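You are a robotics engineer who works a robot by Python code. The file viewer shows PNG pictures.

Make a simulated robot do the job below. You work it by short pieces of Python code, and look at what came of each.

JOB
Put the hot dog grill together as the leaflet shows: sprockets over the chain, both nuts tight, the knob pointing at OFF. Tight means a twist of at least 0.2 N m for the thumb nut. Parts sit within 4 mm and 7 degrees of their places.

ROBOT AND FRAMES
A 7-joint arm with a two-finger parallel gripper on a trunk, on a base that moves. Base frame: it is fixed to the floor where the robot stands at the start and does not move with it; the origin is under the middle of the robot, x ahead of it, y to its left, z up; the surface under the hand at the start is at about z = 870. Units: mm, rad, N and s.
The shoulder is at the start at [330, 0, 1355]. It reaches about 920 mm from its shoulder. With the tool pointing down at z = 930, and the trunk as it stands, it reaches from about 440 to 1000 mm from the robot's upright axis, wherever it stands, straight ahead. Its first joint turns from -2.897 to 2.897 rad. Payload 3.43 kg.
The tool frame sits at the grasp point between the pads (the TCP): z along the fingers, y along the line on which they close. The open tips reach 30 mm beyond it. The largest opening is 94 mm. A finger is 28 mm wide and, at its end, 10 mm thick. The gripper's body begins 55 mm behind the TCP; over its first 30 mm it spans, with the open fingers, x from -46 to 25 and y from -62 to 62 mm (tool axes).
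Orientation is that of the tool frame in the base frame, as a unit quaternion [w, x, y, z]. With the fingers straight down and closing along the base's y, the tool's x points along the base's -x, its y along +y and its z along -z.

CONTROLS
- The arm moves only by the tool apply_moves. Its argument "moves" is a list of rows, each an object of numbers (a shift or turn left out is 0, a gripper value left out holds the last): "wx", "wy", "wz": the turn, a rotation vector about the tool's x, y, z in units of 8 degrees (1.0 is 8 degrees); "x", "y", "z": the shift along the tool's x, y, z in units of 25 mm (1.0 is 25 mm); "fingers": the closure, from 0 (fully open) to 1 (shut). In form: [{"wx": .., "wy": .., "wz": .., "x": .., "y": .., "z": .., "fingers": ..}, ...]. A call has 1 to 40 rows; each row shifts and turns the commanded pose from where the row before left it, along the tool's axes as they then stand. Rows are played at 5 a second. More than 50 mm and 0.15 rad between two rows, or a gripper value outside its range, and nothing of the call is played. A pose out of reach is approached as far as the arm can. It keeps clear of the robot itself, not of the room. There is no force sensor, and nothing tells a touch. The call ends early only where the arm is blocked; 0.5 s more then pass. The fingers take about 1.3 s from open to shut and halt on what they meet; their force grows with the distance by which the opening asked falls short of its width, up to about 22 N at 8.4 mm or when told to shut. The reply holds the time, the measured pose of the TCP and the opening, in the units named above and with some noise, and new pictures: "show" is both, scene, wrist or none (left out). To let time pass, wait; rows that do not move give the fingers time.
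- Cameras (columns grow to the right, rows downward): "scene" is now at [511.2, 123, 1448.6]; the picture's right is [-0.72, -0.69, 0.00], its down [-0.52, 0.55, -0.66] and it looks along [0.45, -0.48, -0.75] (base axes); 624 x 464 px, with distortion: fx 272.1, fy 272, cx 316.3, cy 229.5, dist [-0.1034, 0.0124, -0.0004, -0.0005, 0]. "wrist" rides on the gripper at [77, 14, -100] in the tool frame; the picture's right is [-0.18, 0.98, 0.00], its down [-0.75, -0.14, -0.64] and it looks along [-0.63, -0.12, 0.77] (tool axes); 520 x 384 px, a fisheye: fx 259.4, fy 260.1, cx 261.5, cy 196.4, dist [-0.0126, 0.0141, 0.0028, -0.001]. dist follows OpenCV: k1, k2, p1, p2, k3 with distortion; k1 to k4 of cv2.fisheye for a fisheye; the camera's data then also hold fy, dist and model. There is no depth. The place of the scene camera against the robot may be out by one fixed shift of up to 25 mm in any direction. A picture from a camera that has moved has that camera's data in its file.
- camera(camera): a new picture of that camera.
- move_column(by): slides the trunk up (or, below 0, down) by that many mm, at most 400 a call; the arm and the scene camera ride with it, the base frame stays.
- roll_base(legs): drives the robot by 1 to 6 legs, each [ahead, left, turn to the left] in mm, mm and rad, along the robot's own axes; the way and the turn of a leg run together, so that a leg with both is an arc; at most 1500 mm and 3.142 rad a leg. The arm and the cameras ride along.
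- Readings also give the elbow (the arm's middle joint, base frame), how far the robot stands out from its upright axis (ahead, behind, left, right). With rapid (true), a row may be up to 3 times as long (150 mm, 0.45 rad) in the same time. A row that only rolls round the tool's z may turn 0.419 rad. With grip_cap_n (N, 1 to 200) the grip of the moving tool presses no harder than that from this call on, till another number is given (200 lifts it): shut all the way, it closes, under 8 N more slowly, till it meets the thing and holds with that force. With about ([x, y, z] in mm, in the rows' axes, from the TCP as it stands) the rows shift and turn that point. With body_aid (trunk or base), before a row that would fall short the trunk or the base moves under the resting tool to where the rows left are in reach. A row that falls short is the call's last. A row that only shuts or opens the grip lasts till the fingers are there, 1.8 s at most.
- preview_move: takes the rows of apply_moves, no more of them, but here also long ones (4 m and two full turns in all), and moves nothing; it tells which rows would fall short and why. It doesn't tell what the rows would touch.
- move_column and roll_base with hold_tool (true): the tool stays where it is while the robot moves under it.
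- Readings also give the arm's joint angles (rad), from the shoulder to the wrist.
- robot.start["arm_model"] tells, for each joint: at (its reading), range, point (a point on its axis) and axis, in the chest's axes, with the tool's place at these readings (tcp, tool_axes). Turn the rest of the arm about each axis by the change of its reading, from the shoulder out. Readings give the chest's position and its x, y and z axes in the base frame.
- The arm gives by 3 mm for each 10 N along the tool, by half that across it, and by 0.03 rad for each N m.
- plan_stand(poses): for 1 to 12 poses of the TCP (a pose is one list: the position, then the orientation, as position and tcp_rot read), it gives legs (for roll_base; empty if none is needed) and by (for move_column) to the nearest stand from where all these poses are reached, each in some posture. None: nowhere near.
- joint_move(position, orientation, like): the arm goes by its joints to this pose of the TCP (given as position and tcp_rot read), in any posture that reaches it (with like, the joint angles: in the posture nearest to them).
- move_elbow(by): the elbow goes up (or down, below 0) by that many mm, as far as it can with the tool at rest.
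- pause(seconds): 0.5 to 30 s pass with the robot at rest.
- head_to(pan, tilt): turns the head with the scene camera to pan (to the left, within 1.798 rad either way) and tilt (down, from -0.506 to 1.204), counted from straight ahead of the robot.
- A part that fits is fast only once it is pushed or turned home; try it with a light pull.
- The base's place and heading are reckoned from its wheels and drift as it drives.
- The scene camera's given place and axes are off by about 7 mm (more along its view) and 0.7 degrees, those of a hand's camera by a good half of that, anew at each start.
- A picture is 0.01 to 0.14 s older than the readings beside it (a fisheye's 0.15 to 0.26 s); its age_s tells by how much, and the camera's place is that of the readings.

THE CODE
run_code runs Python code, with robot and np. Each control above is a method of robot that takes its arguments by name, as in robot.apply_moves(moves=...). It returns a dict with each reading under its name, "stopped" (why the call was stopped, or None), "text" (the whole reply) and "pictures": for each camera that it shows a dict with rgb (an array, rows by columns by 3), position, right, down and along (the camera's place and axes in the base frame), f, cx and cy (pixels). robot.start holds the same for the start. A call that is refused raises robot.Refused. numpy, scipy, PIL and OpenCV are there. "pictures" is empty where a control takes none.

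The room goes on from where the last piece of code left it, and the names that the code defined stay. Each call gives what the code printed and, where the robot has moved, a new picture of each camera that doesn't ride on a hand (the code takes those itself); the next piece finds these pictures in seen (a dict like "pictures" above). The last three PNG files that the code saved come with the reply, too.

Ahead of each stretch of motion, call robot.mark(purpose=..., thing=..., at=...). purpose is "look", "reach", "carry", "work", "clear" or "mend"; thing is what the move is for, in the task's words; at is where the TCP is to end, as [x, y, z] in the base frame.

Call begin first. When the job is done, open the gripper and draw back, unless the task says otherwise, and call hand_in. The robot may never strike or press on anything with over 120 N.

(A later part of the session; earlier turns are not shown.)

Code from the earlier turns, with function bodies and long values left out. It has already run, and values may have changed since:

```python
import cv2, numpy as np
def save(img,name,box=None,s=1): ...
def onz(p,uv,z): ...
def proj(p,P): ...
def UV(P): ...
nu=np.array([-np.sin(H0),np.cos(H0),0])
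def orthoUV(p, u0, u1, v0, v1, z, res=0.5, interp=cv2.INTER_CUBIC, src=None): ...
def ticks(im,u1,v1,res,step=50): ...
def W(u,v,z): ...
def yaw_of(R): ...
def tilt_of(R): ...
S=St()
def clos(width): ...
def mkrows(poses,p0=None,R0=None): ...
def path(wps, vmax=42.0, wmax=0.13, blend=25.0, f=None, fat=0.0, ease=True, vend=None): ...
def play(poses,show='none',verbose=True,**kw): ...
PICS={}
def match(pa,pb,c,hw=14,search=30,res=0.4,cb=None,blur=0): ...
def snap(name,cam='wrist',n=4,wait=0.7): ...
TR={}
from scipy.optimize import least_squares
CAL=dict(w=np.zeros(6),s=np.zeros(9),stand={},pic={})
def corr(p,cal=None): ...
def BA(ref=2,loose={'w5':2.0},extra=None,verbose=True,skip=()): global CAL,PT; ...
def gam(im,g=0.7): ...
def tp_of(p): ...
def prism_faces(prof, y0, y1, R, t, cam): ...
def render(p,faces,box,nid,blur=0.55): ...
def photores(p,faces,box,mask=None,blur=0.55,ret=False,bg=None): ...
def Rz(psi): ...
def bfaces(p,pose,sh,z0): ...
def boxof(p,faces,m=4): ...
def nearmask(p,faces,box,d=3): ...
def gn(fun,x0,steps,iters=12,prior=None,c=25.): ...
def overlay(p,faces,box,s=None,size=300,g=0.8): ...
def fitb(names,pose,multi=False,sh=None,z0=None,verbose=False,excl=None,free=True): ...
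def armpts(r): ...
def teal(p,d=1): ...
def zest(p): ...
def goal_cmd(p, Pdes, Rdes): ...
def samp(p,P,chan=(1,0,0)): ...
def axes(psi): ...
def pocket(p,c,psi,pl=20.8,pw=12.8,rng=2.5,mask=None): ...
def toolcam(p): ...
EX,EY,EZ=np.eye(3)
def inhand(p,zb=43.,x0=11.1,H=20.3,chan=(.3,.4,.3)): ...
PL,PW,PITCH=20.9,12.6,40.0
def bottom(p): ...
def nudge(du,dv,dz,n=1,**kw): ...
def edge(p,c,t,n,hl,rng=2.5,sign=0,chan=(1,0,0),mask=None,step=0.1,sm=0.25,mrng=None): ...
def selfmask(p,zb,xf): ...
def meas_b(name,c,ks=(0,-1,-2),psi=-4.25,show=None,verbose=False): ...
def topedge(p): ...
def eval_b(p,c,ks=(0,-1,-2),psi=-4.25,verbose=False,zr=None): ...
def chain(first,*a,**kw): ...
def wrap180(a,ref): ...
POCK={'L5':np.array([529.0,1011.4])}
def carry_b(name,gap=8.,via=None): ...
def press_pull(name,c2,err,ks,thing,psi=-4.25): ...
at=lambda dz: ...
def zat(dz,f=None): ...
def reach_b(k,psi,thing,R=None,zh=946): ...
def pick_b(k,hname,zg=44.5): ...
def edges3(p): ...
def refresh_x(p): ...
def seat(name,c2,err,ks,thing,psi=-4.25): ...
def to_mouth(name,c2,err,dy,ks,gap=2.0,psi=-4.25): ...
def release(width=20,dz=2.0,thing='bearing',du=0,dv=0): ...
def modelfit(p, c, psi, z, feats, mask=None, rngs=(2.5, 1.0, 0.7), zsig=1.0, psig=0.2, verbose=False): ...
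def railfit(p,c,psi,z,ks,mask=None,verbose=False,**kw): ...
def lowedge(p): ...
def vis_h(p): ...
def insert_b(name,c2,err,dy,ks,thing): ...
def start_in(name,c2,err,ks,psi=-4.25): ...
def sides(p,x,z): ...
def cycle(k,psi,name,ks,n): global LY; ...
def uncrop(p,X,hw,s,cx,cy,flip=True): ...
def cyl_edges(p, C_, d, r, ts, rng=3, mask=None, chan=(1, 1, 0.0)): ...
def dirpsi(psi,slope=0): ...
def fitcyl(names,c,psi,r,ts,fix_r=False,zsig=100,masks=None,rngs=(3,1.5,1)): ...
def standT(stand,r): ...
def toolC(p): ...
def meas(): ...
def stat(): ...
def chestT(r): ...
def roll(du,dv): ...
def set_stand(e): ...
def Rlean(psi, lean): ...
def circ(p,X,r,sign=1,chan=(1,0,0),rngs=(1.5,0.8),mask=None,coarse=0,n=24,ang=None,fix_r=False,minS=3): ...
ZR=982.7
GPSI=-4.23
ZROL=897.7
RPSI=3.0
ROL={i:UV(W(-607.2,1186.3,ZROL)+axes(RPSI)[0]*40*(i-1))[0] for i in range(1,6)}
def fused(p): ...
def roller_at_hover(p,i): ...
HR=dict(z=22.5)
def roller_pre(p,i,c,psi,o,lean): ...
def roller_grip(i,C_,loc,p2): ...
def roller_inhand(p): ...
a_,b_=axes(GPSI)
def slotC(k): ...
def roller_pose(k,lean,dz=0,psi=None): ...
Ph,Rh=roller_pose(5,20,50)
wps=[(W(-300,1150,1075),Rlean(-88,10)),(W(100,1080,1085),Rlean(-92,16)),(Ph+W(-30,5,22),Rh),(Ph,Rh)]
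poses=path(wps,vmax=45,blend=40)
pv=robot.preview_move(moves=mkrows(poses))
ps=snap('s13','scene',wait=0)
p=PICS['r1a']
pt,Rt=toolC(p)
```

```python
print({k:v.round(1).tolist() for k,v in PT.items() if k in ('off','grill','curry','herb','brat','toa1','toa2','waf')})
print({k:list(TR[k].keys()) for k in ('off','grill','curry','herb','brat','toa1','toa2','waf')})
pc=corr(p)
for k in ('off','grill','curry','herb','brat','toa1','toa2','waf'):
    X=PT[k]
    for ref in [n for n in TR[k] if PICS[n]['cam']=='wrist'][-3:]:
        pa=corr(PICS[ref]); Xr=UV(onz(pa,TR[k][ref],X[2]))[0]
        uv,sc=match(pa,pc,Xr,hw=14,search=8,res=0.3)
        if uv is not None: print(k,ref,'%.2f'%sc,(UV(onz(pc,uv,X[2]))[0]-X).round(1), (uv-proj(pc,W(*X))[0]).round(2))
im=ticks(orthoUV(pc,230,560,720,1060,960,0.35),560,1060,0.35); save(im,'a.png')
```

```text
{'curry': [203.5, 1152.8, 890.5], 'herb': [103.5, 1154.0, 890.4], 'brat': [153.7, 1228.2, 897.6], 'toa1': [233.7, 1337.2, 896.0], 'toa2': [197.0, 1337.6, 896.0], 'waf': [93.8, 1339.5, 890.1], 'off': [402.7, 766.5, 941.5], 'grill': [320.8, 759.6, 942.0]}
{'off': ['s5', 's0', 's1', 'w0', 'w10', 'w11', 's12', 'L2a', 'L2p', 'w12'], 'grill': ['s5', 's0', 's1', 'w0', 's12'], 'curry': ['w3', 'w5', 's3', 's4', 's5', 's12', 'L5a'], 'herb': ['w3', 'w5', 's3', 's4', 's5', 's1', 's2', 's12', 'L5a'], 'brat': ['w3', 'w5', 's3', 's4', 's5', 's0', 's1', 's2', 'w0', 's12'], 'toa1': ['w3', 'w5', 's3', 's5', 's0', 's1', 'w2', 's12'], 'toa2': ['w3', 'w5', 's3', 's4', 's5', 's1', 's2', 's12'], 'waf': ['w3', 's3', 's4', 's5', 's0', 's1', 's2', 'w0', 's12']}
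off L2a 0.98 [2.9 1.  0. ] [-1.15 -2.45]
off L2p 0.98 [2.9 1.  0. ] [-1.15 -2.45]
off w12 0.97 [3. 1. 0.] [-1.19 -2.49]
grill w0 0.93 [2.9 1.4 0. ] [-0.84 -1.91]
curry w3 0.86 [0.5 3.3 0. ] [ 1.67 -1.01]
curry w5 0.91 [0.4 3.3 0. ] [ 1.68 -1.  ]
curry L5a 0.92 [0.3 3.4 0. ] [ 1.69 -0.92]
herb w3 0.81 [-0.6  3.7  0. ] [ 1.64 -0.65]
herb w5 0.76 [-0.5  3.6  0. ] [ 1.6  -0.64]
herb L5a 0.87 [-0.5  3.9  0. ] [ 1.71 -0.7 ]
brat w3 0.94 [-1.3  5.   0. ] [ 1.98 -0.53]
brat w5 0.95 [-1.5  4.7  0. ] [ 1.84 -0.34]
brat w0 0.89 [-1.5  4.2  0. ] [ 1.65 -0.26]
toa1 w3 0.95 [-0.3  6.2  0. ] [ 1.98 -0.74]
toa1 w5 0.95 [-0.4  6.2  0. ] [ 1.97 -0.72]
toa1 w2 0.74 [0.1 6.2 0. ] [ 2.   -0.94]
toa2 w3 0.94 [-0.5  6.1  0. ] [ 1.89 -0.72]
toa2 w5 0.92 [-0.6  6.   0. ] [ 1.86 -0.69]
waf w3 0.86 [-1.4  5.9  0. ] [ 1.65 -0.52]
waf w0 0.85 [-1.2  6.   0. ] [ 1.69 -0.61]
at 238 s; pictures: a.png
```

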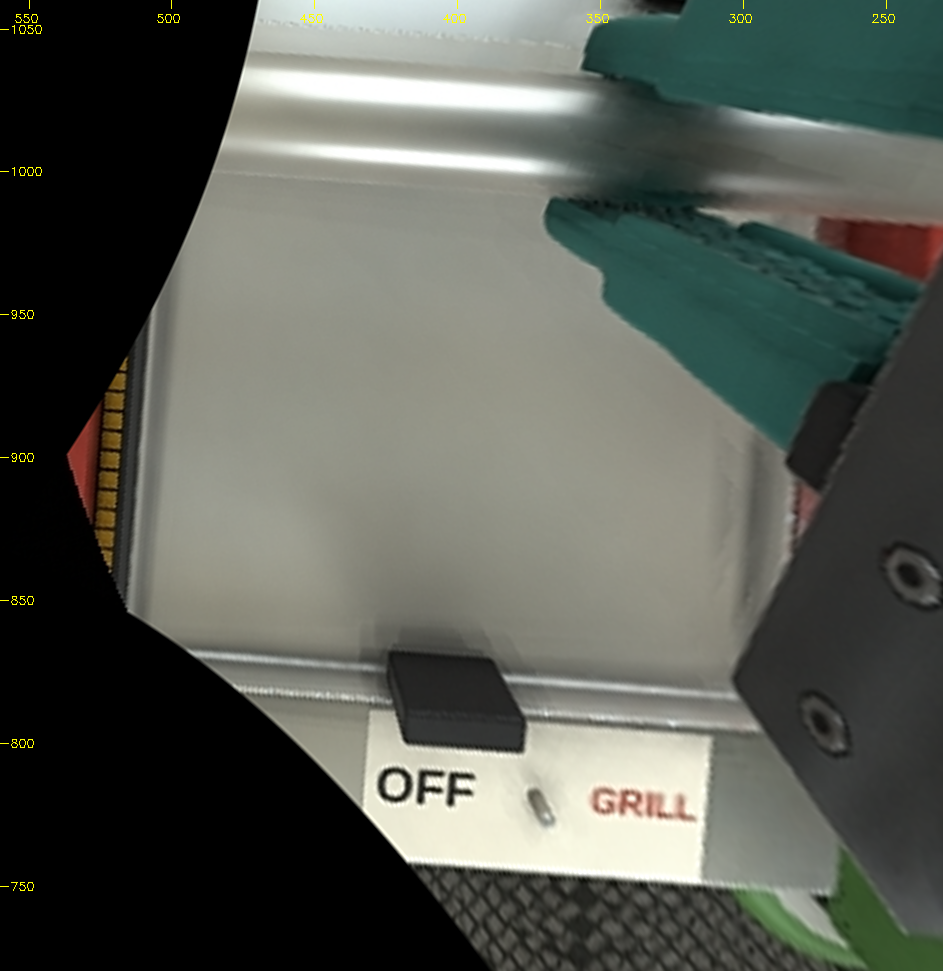

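```python
REFS={'off':['L2a','w12'],'grill':['w0'],'curry':['w3','L5a'],'herb':['w3','L5a'],'brat':['w3','w5'],'toa1':['w3','w5'],'toa2':['w3','w5'],'waf':['w3','w0']}
def obs_feats(p,refs=REFS,thr=0.8,search=8):
    pc=corr(p); out={}
    for k,rs in refs.items():
        X=PT[k]; uvs=[]
        uv0=proj(pc,W(*X))[0]
        if not(6<uv0[0]<p['rgb'].shape[1]-6 and 6<uv0[1]<p['rgb'].shape[0]-6): continue
        for ref in rs:
            pa=corr(PICS[ref]); Xr=UV(onz(pa,TR[k][ref],X[2]))[0]
            uv,sc=match(pa,pc,Xr,hw=14,search=search,res=0.3)
            if uv is not None and sc>thr: uvs.append(uv)
        if uvs: out[k]=np.mean(uvs,0)
    return out
def pnp(p,ob,st=3.,sr=0.25,verbose=True):
    n=p['name']; CAL['pic'].pop(n,None); X=np.array([W(*PT[k]) for k in ob]); uv=np.array(list(ob.values()))
    def res(e):
        CAL['pic'][n]=e; return np.r_[((proj(corr(p),X)-uv)/0.35).ravel(),e[:3]/st,e[3:]/sr]
    sol=least_squares(res,np.zeros(6),loss='soft_l1',f_scale=1.5); CAL['pic'][n]=sol.x
    sd=np.sqrt(np.diag(np.linalg.inv(sol.jac.T@sol.jac)))
    if verbose: print('pnp',UV(sol.x[:3])[0].round(2),UV(sol.x[3:])[0].round(2),'sd',sd.round(2),'res',dict(zip(ob,np.round(proj(corr(p),X)-uv,1).tolist())))
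    return sol.x
ob=obs_feats(p); pnp(p,ob)
pt,Rt=toolC(p); print(UV(pt)[0],yaw_of(Rt),tilt_of(Rt))
C_=pt+Rt@HR['loc']; d=Rt[:,0]; print('roller',UV(C_)[0],'dir',UV(d)[0].round(4),'rel slot a,b,z',np.array([a_,b_,EZ])@(C_-slotC(5)), 'end a', (d@a_)*144,(d@EZ)*144)
ps=corr(PICS['s13'])
def overlay(pc,lines,box,s,g=1.0):
    im=cv2.resize(pc['rgb'][box[1]:box[3],box[0]:box[2]],None,fx=s,fy=s,interpolation=cv2.INTER_CUBIC).copy()
    if g!=1: im=(255*(im/255.)**g).astype(np.uint8)
    for L,col in lines:
        uv=(proj(pc,np.array(L))-[box[0],box[1]]+0.5)*s-0.5
        if len(uv)==1: cv2.drawMarker(im,tuple(np.round(uv[0]).astype(int).tolist()),col,cv2.MARKER_CROSS,7,1)
        else: cv2.polylines(im,[np.round(uv*16).astype(np.int32)],False,col,1,cv2.LINE_AA,4)
    return im
def ring(c,d,r,n=32):
    e1=np.cross(d,EZ if abs(d[2])<0.9 else nu); e1/=np.linalg.norm(e1); e2=np.cross(d,e1); return [c+r*(np.cos(t)*e1+np.sin(t)*e2) for t in np.linspace(0,2*np.pi,n)]
L=[(ring(C_-d*125.5,d,12.5),(0,255,0)),(ring(C_-d*150.5,d,4),(0,255,0))]
for k in range(1,6):
    c=W(*POCK['R%d'%k],ZR+12); L.append(([c+a_*x+b_*y for x,y in((-10,-7),(10,-7),(10,7),(-10,7),(-10,-7))],(0,255,255)))
im=overlay(ps,L,(300,130,390,205),11); save(im,'a.png'); save(overlay(ps,[],(300,130,390,205),11,0.8),'b.png')
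print(PL,PW)
```

```text
pnp [-2.96 -1.11 -1.62] [0.23 0.01 0.07] sd [1.17 0.87 0.74 0.15 0.16 0.09] res {'off': [0.1, -0.1], 'grill': [-0.0, 0.2], 'curry': [0.1, -0.1], 'herb': [-0.2, 0.1], 'brat': [-0.1, -0.3], 'toa1': [0.0, -0.1], 'toa2': [0.0, 0.0], 'waf': [0.0, 0.2]}
[ 384.61  985.53 1063.01] -94.14102192938171 (np.float64(-1.2601397501408165), np.float64(19.25626433559894))
roller [ 383.48  993.54 1040.14] dir [1.   0.07 0.  ] rel slot a,b,z [-4.58 -2.27 53.14] end a -0.336776354701723 0.31633403342142546
20.9 12.6
at 238 s; pictures: a.png, b.png
```

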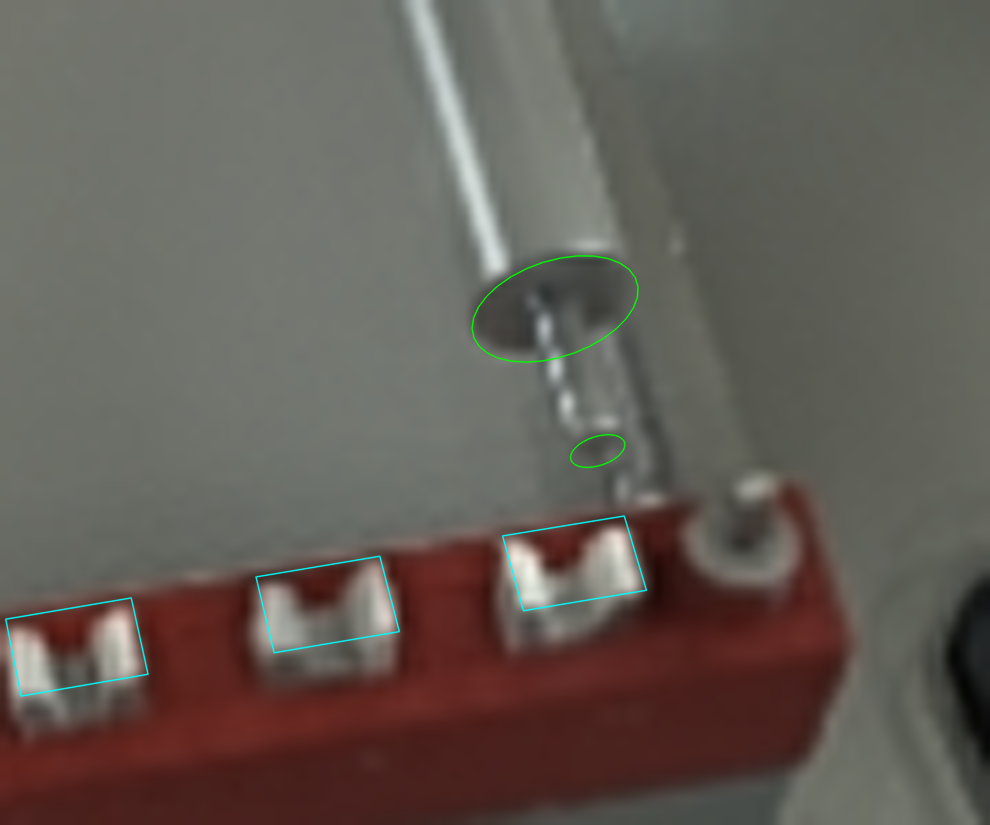

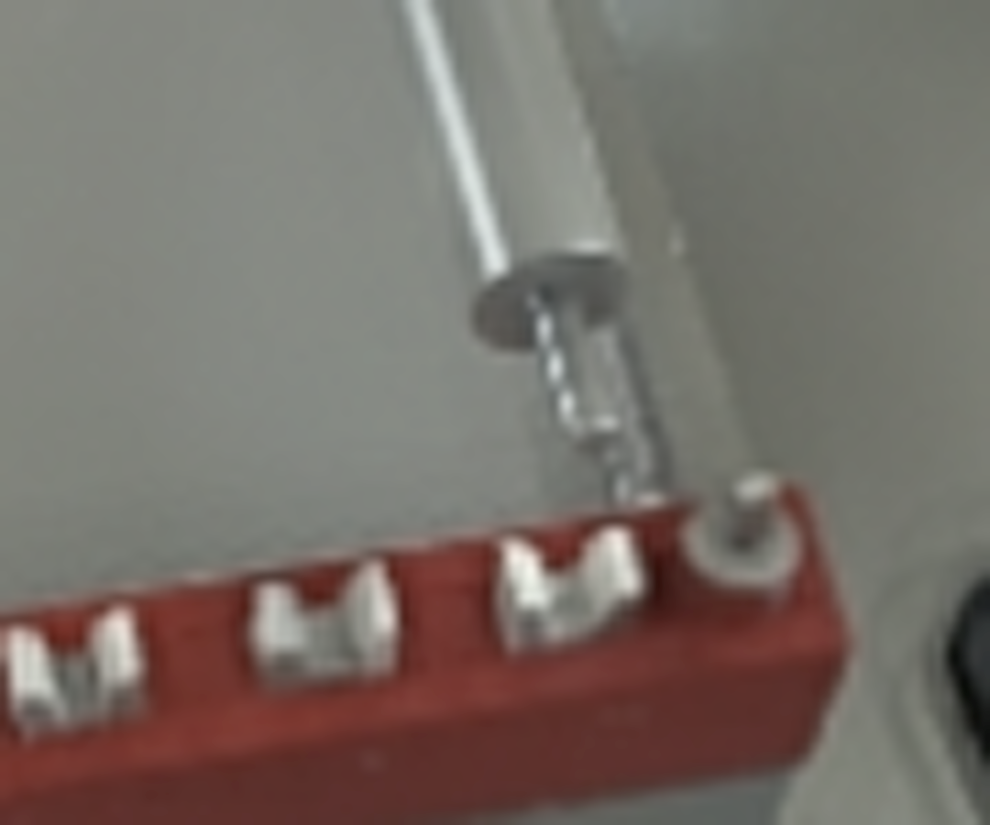

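```python
def roller_state(p,k,verbose=True,**kw):
    ob=obs_feats(p); pnp(p,ob,verbose=verbose,**kw); pt,Rt=toolC(p); C_=pt+Rt@HR['loc']; d=Rt[:,0]
    rel=np.array([a_,b_,EZ])@(C_-slotC(k)); print('rel slot a,b,z',rel.round(2),'+u end a %.2f z %.2f'%((d@a_)*144,(d@EZ)*144),'n',len(ob)); return C_,d,rel
def scene_overlay(ps,C_,d,k,name='a.png',s=11):
    pc=corr(ps); L=[(ring(C_-d*125.5,d,12.5),(0,255,0)),(ring(C_-d*150.5,d,4),(0,255,0))]
    for j in range(1,6):
        c=W(*POCK['R%d'%j],ZR+12); L.append(([c+a_*x+b_*y for x,y in((-10,-6),(10,-6),(10,6),(-10,6),(-10,-6))],(0,255,255)))
    c=proj(pc,W(*POCK['R%d'%k],ZR+12))[0].astype(int); box=(c[0]-24,c[1]-34,c[0]+24,c[1]+16)
    save(np.hstack([overlay(pc,L,box,s,0.8),overlay(pc,[],box,s,0.8)]),name)
Pn=S.p+a_*4.6+b_*1.7-EZ*(53.1-17)
play(path([(S.p+a_*4.6+b_*1.7-EZ*22,S.R),(Pn,S.R)],vmax=12,blend=6,vend=5))
p=snap('r1b'); print(roller_inhand(p)); C_,d,rel=roller_state(p,5)
ps=snap('s14','scene',wait=0); scene_overlay(ps,C_,d,5); save(p['rgb'],'b.png',s=2)
```

```text
t239.6 meas [ 386.76  993.09 1027.1 ] yaw -94.35 tilt -1.39 19.42 meas-cmd [-1.21 -1.78  3.38] dyaw -0.12 grip 24.4 elbow [ 116.35  747.55 1266.3 ] chest z 1358.7 q [-1.58, 1.3, 1.44, 0.49, -1.66, -1.26, 2.81]
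(15, array([ 0.4,  0.3, -0.2,  0.3, -0.2,  0.3, -0.2,  0.3, -0.2,  0.3, -0.2,  0.3, -0.2,  0.3, -0.2]))
pnp [-2.61 -0.66  0.24] [ 0.17 -0.04  0.03] sd [1.31 0.8  0.81 0.16 0.17 0.1 ] res {'grill': [0.0, 0.1], 'curry': [0.1, -0.1], 'brat': [-0.2, -0.1], 'toa1': [-0.0, -0.1], 'toa2': [0.0, 0.0], 'waf': [0.0, 0.2]}
rel slot a,b,z [ 2.99 -1.22 17.6 ] +u end a -0.24 z 0.31 n 6
at 240 s; pictures: scene, a.png, b.png
```

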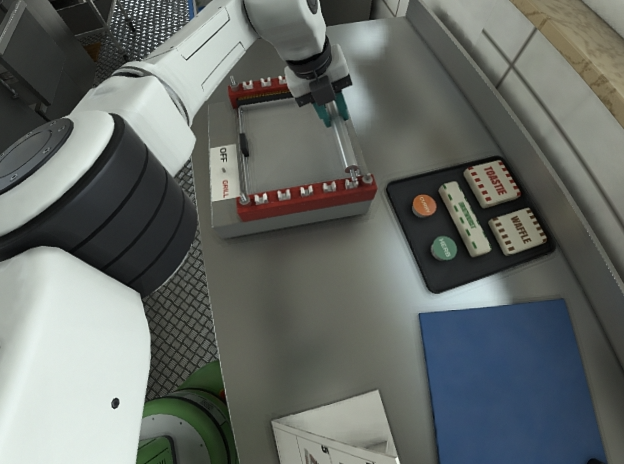

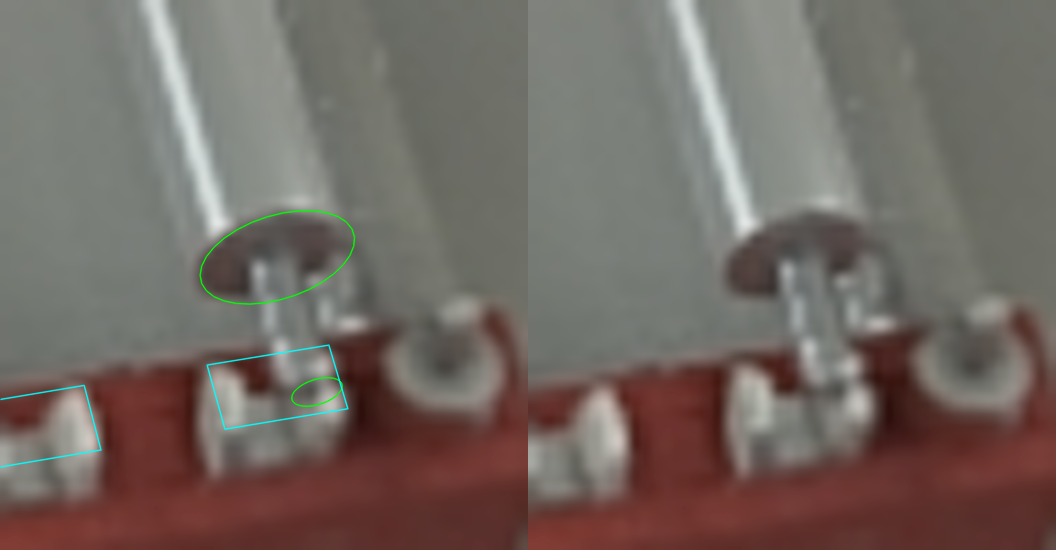

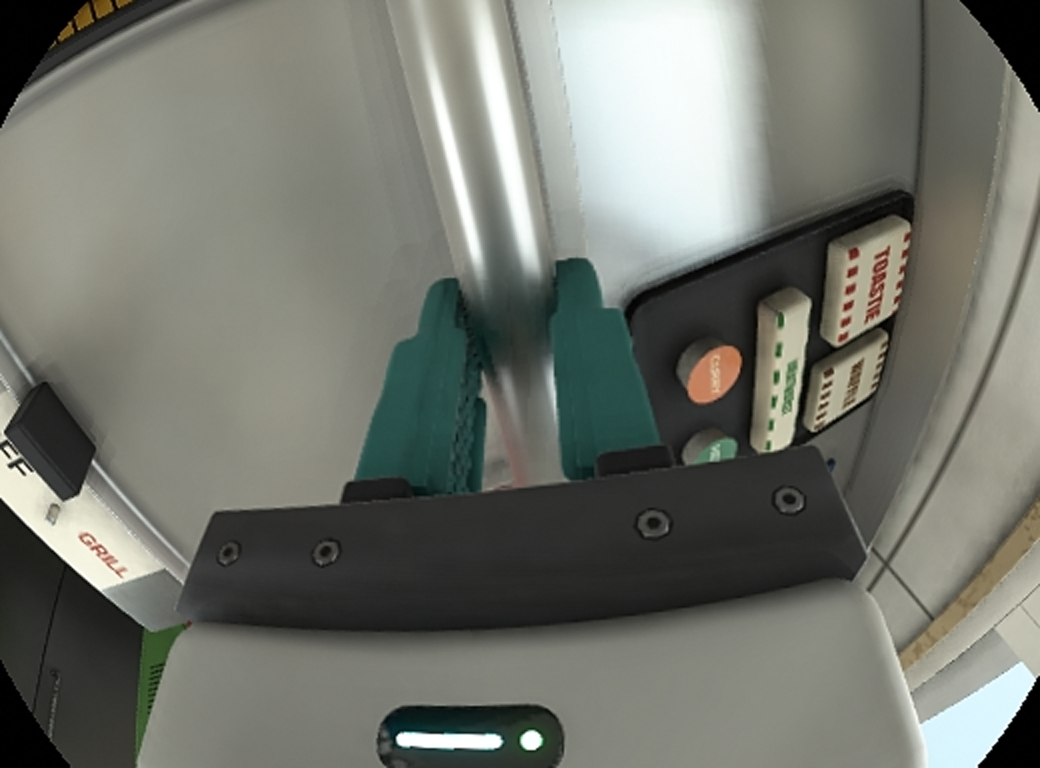

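```python
P1=S.p-a_*2.8+b_*0.8-EZ*3; P2=P1-EZ*7; P3=P1-EZ*13.3
play([(S.p-a_*1.8+b_*0.5-EZ*1.5,S.R,None),(P1,S.R,None),(P1-EZ*3.5,S.R,None),(P2,S.R,None),(P1-EZ*10.5,S.R,None),(P3,S.R,None)])
p=snap('r1i'); print(roller_inhand(p)); C_,d,rel=roller_state(p,5)
ps=snap('s15','scene',wait=0); scene_overlay(ps,C_,d,5); save(p['rgb'],'b.png',s=2)
```

```text
t241.1 meas [ 388.99  990.8  1014.4 ] yaw -94.40 tilt -0.85 19.65 meas-cmd [ 0.02 -1.33  6.98] dyaw -0.17 grip 24.5 elbow [ 112.03  754.72 1260.8 ] chest z 1359.7 q [-1.57, 1.28, 1.43, 0.46, -1.66, -1.24, 2.84]
(8, array([0.4, 0.4, 0.4, 0.4, 0.4, 0.4, 0.4, 0.4]))
pnp [-2.8  -0.07 -1.34] [0.26 0.05 0.07] sd [1.29 0.78 0.84 0.17 0.17 0.11] res {'grill': [0.0, 0.1], 'curry': [0.1, 0.0], 'brat': [-0.1, -0.3], 'toa1': [-0.0, -0.0], 'toa2': [0.0, 0.0], 'waf': [-0.0, 0.2]}
rel slot a,b,z [0.11 0.48 3.23] +u end a -0.18 z 1.55 n 6
at 241 s; pictures: scene, a.png, b.png
```

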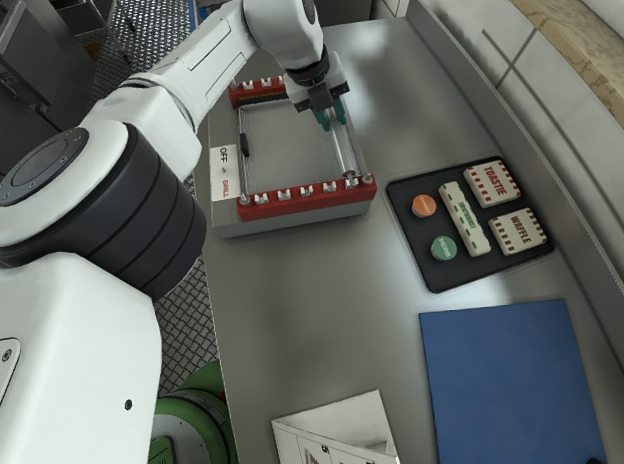

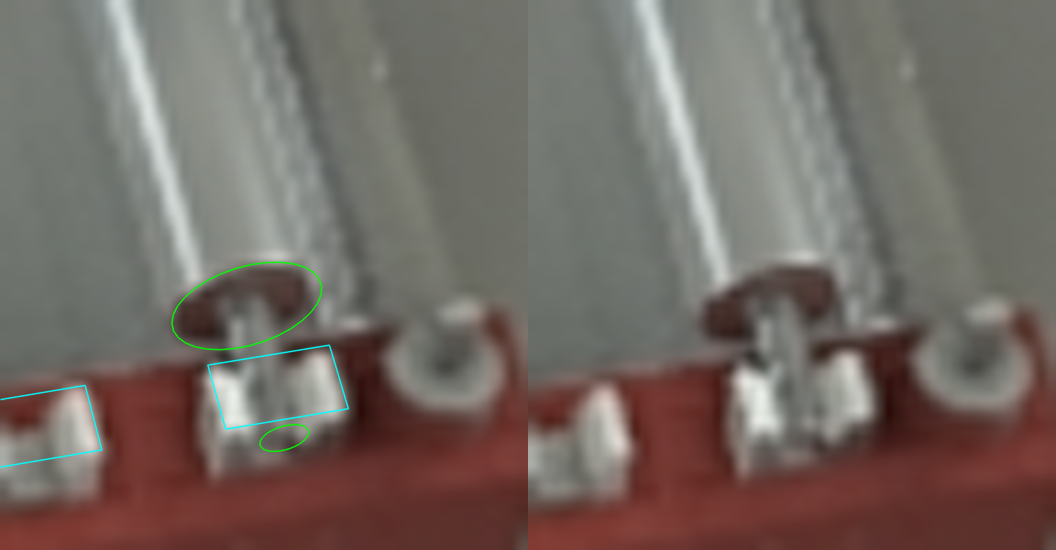

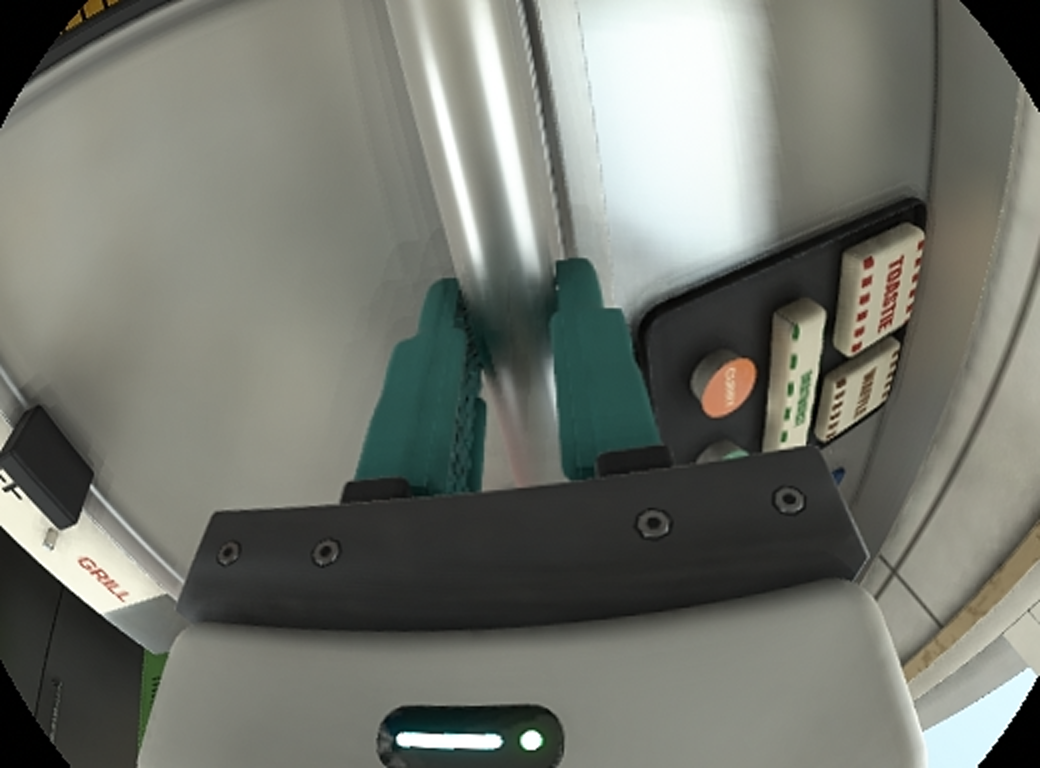

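```python
rows=release(31,2.5,'roller 1')
play(rows,verbose=False)
p=snap('r1o',wait=0.3); 
play(path([(S.p-S.R[:,2]*30+EZ*10,S.R),(S.p-S.R[:,2]*30+W(-40,10,60),S.R)],vmax=25,blend=12))
p=snap('r1q'); ob=obs_feats(p); pnp(p,ob)
c,psi,r,N,e=fitcyl(['r1q'],UV(slotC(5))[0],GPSI,12.5,np.arange(-110,85,15),fix_r=True,zsig=3,masks=[teal(p,2)]); print(c,psi,N,e, np.array([a_,b_,EZ])@(W(*c)-slotC(5)))
ps=snap('s16','scene',wait=0); scene_overlay(ps,slotC(5),b_,5); save(p['rgb'],'b.png',s=2)
```

```text
t244.2 meas [ 345.95  991.69 1100.4 ] yaw -94.19 tilt -1.36 19.43 meas-cmd [-3.78 -0.21  2.29] dyaw 0.04 grip 31.4 elbow [ 118.54  683.4  1295.8 ] chest z 1356.5 q [-1.76, 1.4, 1.5, 0.92, -1.68, -1.32, 2.53]
pnp [-0.27 -1.06 -4.01] [ 0.    0.13 -0.07] sd [1.27 0.99 0.79 0.16 0.16 0.09] res {'grill': [0.1, 0.0], 'curry': [0.0, -0.1], 'herb': [-0.2, -0.1], 'brat': [-0.1, -0.1], 'toa1': [0.0, -0.0], 'toa2': [0.0, 0.0], 'waf': [0.1, 0.2]}
[385.45 997.55 991.3 ] -4.022995310760459 20 0.10313062474564287 [-0.73 -0.    4.3 ]
at 244 s; pictures: scene, a.png, b.png
```

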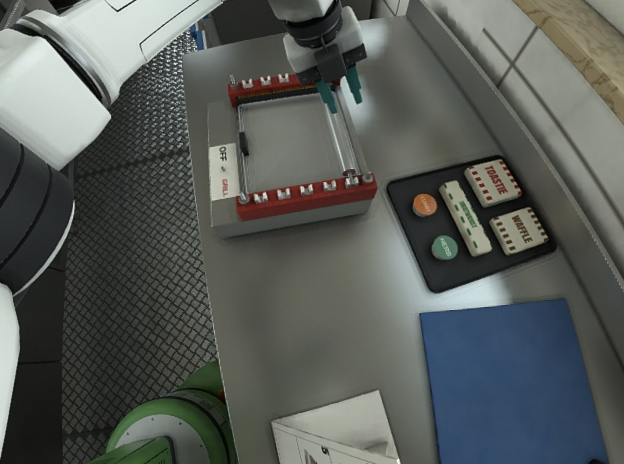

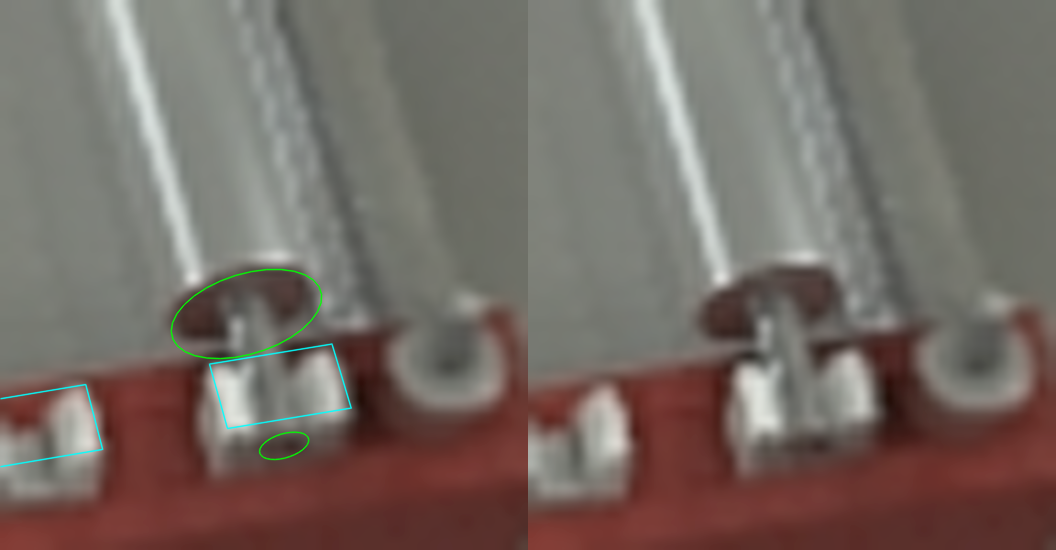

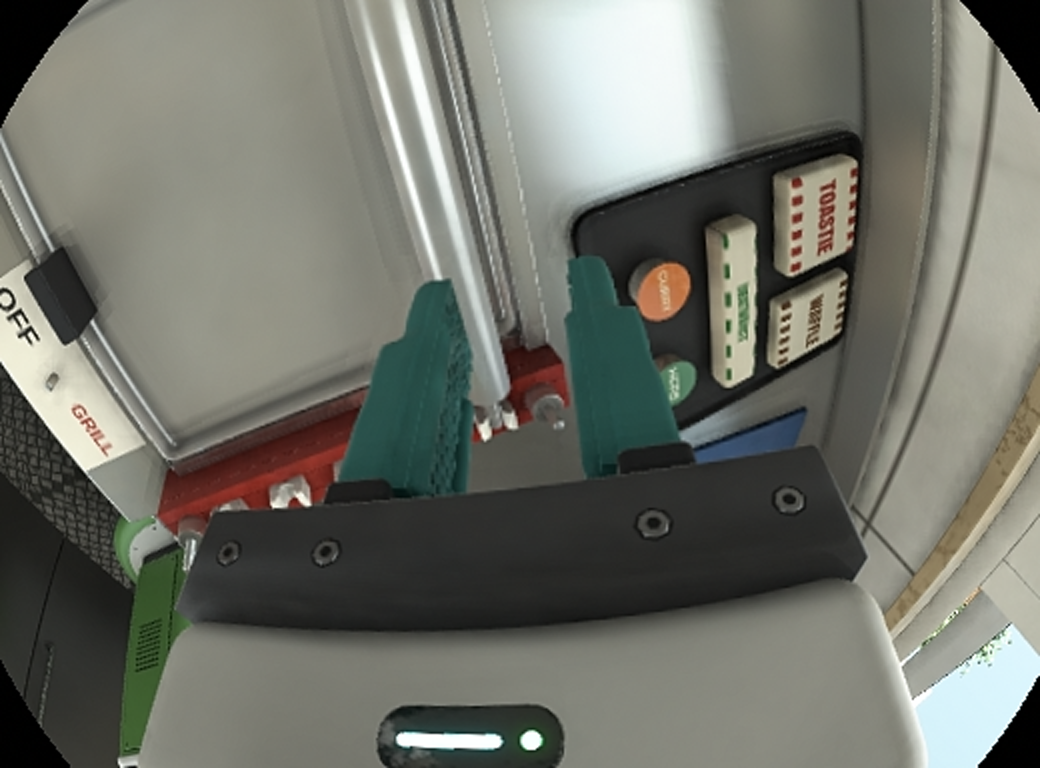

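```python
LEANP={2:10,3:15,4:20,5:28}
def to_roller(i,pre=[]):
    R=Rlean(RPSI-90,LEANP[i]); Ph=W(*ROL[i])-R[:,2]*125
    robot.mark(purpose='reach',thing='roller %d'%i,at=list(W(*ROL[i])-R[:,2]*23))
    wps=pre+[(W(60,1075,1100),Rlean(-92,16)),(W(-330,UV(Ph)[0][1]-30,1075),Rlean(-89,LEANP[i])),(Ph,R)]
    poses=path(wps,vmax=47,blend=60,f=clos(44),fat=0.3)
    pv=robot.preview_move(moves=mkrows(poses)); print(pv['text'])
    if 'every row' not in pv['text']: return None
    play(poses); return snap('r%dh'%i)
p=to_roller(2); c,psi,o=roller_at_hover(p,2); print(ROL[2]); save(p['rgb'],'b.png',s=2)
ps=snap('s17','scene',wait=0); save(gam(ps['rgb'],0.8) if False else ps['rgb'],'a.png',box=(270,55,400,205),s=7)
```

```text
every row is in reach
t249.3 meas [-606.62 1203.9  1018.1 ] yaw -87.09 tilt 0.71 9.98 meas-cmd [-0.37 -0.67 -2.7 ] dyaw -0.09 grip 44.6 elbow [-292.97 1071.18 1252.7 ] chest z 1357.2 q [0.04, 1.28, 1.47, 1.16, -1.09, -1.49, 0.32]
roller [-605.13 1225.73  897.7 ] psi 3.02 26 0.21 end [-0.62 -2.04 -1.5  -1.28]
[-605.11 1226.25  897.7 ]
at 249 s; pictures: scene, b.png, a.png
```

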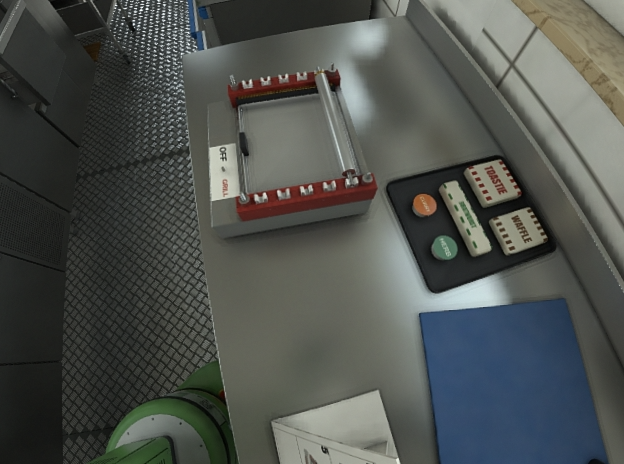

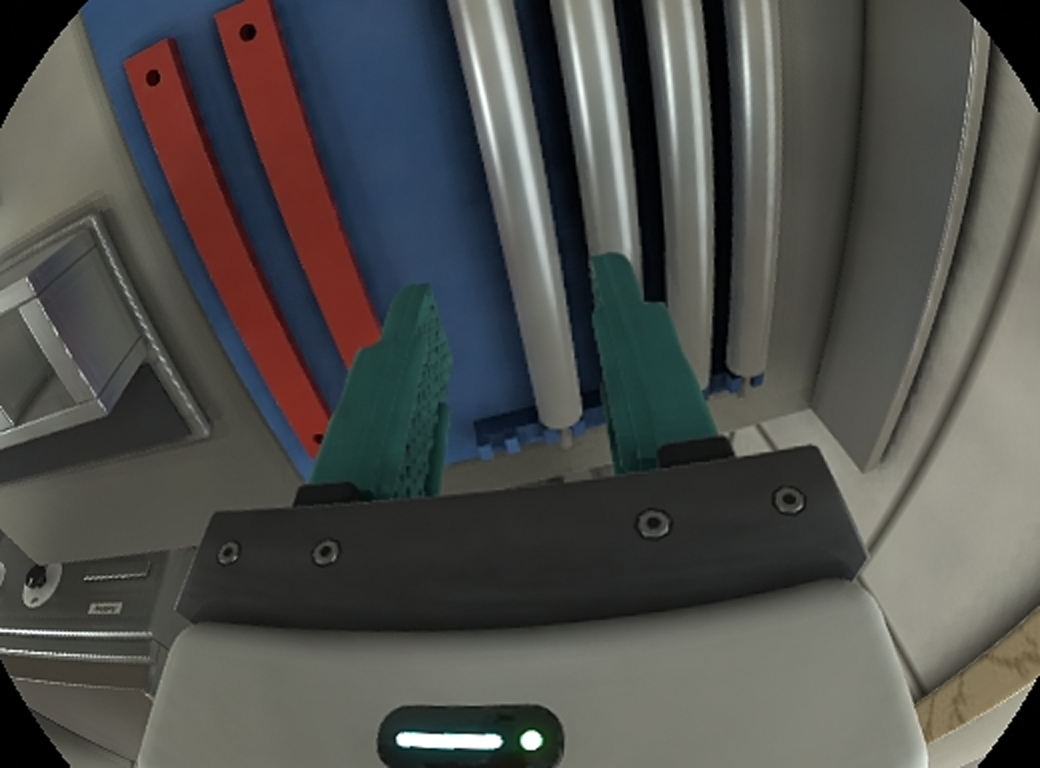

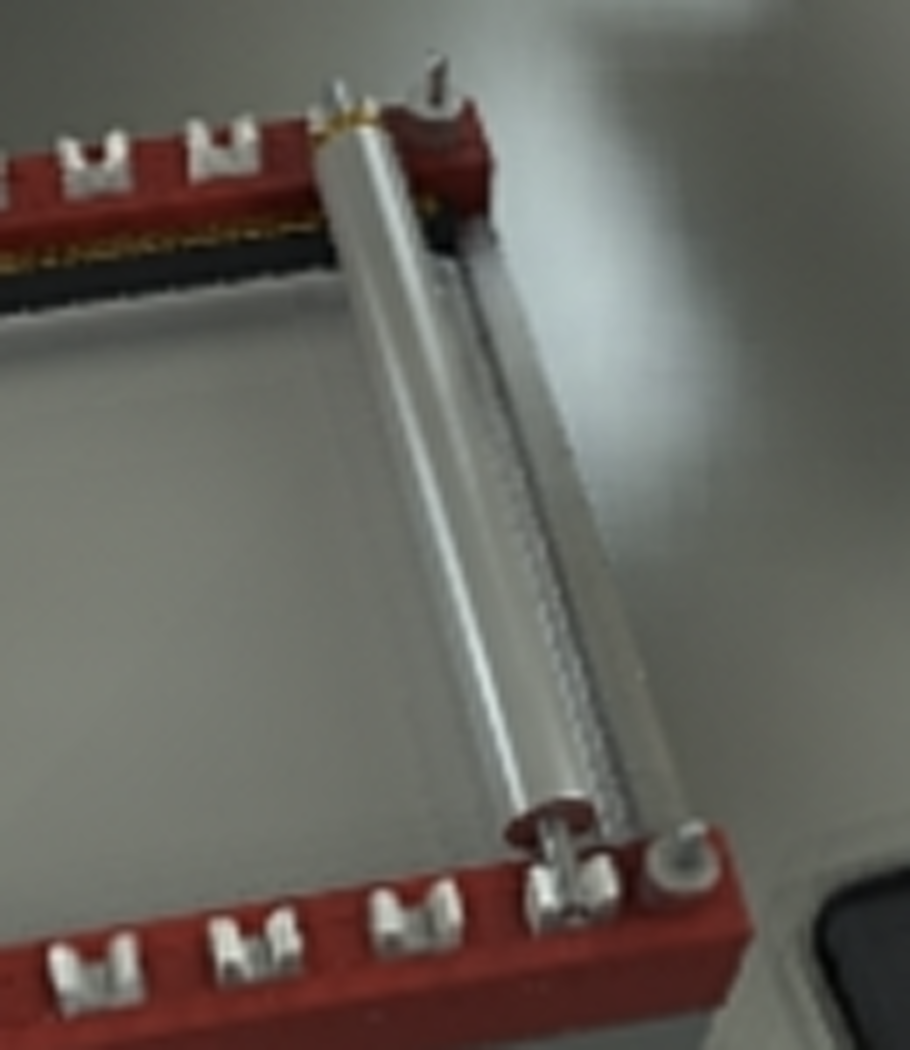

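```python
ps=snap('s17','scene',n=10,wait=0); pc=corr(ps)
def rollerlines(C_,d,col=(0,255,0)):
    return [(ring(C_-d*125.5,d,12.5),col),(ring(C_-d*150.5,d,4),col),(ring(C_+d*125.5,d,12.5),col),(ring(C_+d*150.5,d,4),col)]
def bearlines():
    L=[]
    for sd in 'LR':
        for j in range(1,6):
            c=W(*POCK[sd+str(j)],ZR+12); L.append(([c+a_*x+b_*y for x,y in((-10,-6),(10,-6),(10,6),(-10,6),(-10,-6))],(0,255,255)))
    return L
box=(290,55,345,100)
save(np.hstack([overlay(pc,rollerlines(slotC(5),b_)+bearlines(),box,12,0.8),overlay(pc,[],box,12,0.8)]),'a.png')
print(UV(pc['position'])[0])
for dz in (0,5,10,15): print(dz,proj(pc,slotC(5)+b_*150.5+EZ*dz))
p=PICS['r1q']; q=corr(p)
for ts in (np.arange(-110,-20,10),np.arange(-20,85,10)):
    for t,sd,o_,nn in cyl_edges(q,slotC(5),b_,12.5,ts,3,teal(p,2)): print((t,sd,round(o_,2)),end=' ')
save(PICS['r1o']['rgb'],'b.png',s=2)
```

```text
[  13.93  861.59 1398.95]
0 [[318.39  71.05]]
5 [[318.41  69.09]]
10 [[318.42  67.11]]
15 [[318.44  65.1 ]]
(np.int64(-110), -1, np.float64(0.27)) (np.int64(-100), -1, np.float64(0.39)) (np.int64(-90), -1, np.float64(0.24)) (np.int64(-80), -1, np.float64(0.3)) (np.int64(-70), -1, np.float64(0.2)) (np.int64(-60), -1, np.float64(0.16)) (np.int64(-50), 1, np.float64(0.26)) (np.int64(-50), -1, np.float64(0.26)) (np.int64(-40), 1, np.float64(0.23)) (np.int64(-40), -1, np.float64(0.06)) (np.int64(-30), 1, np.float64(0.29)) (np.int64(-30), -1, np.float64(0.11)) (np.int64(-20), 1, np.float64(0.3)) (np.int64(-20), -1, np.float64(0.2)) (np.int64(-10), 1, np.float64(0.37)) (np.int64(-10), -1, np.float64(0.22)) (np.int64(0), 1, np.float64(0.51)) (np.int64(0), -1, np.float64(0.18)) (np.int64(10), 1, np.float64(0.6)) (np.int64(10), -1, np.float64(0.02)) (np.int64(20), -1, np.float64(-0.01)) (np.int64(30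), -1, np.float64(0.01)) (np.int64(40), 1, np.float64(0.76)) (np.int64(40), -1, np.float64(-0.0)) (np.int64(50), 1, np.float64(0.88)) (np.int64(50), -1, np.float64(-0.11)) (np.int64(60), 1, np.float64(0.94)) (np.int64(60), -1, np.float64(-0.13))
at 249 s; pictures: a.png, b.png
```

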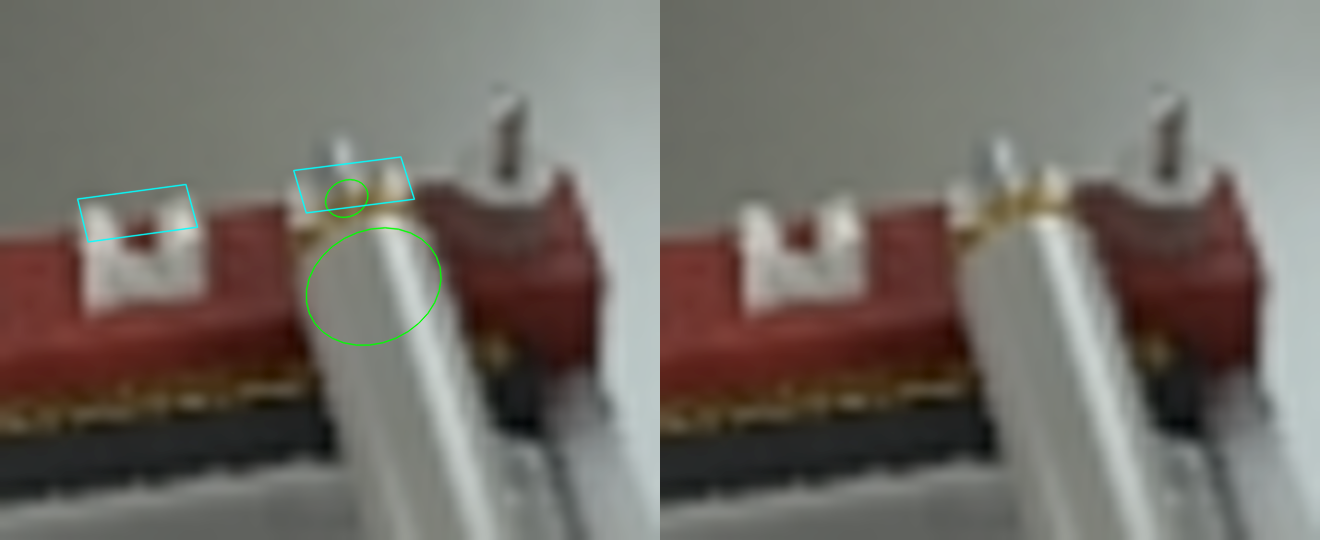

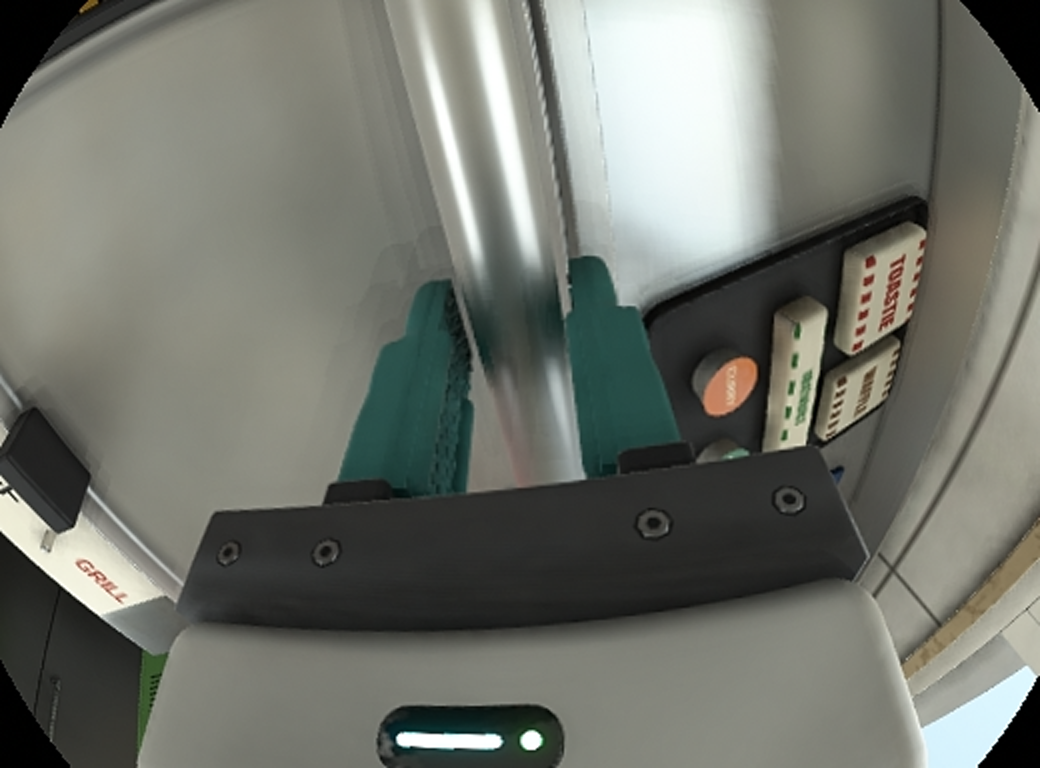

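```python
for n in ['r0','w5','w6','w6b','w7','r1l']:
    pt,Rt=toolC(PICS[n]); print(n,UV(pt)[0],round(yaw_of(Rt)),UV(corr(PICS[n])['position'])[0])
save(PICS['r0']['rgb'],'a.png',s=2)
q=corr(PICS['r0']); im=ticks(orthoUV(q,-520,-420,1160,1370,ZROL,0.2),-420,1370,0.2,10); save(im,'b.png')
save(PICS['L5h']['rgb'],'c.png',s=2)
```

```text
r0 [-235.4  1094.32 1091.84] -65 [-159.41 1074.73 1190.47]
w5 [ -75.91 1171.37 1105.49] -6 [ -54.3  1095.98 1204.16]
w6 [-295.68 1125.84  999.46] -11 [-267.72 1052.92 1098.38]
w6b [-296.1  1125.21 1000.05] -11 [-268.16 1052.16 1098.89]
w7 [-287.25 1142.45  916.65] -11 [-259.38 1069.38 1015.49]
r1l [-567.75 1176.68 1023.  ] -87 [-490.98 1173.51 1122.91]
at 249 s; pictures: a.png, b.png, c.png
```

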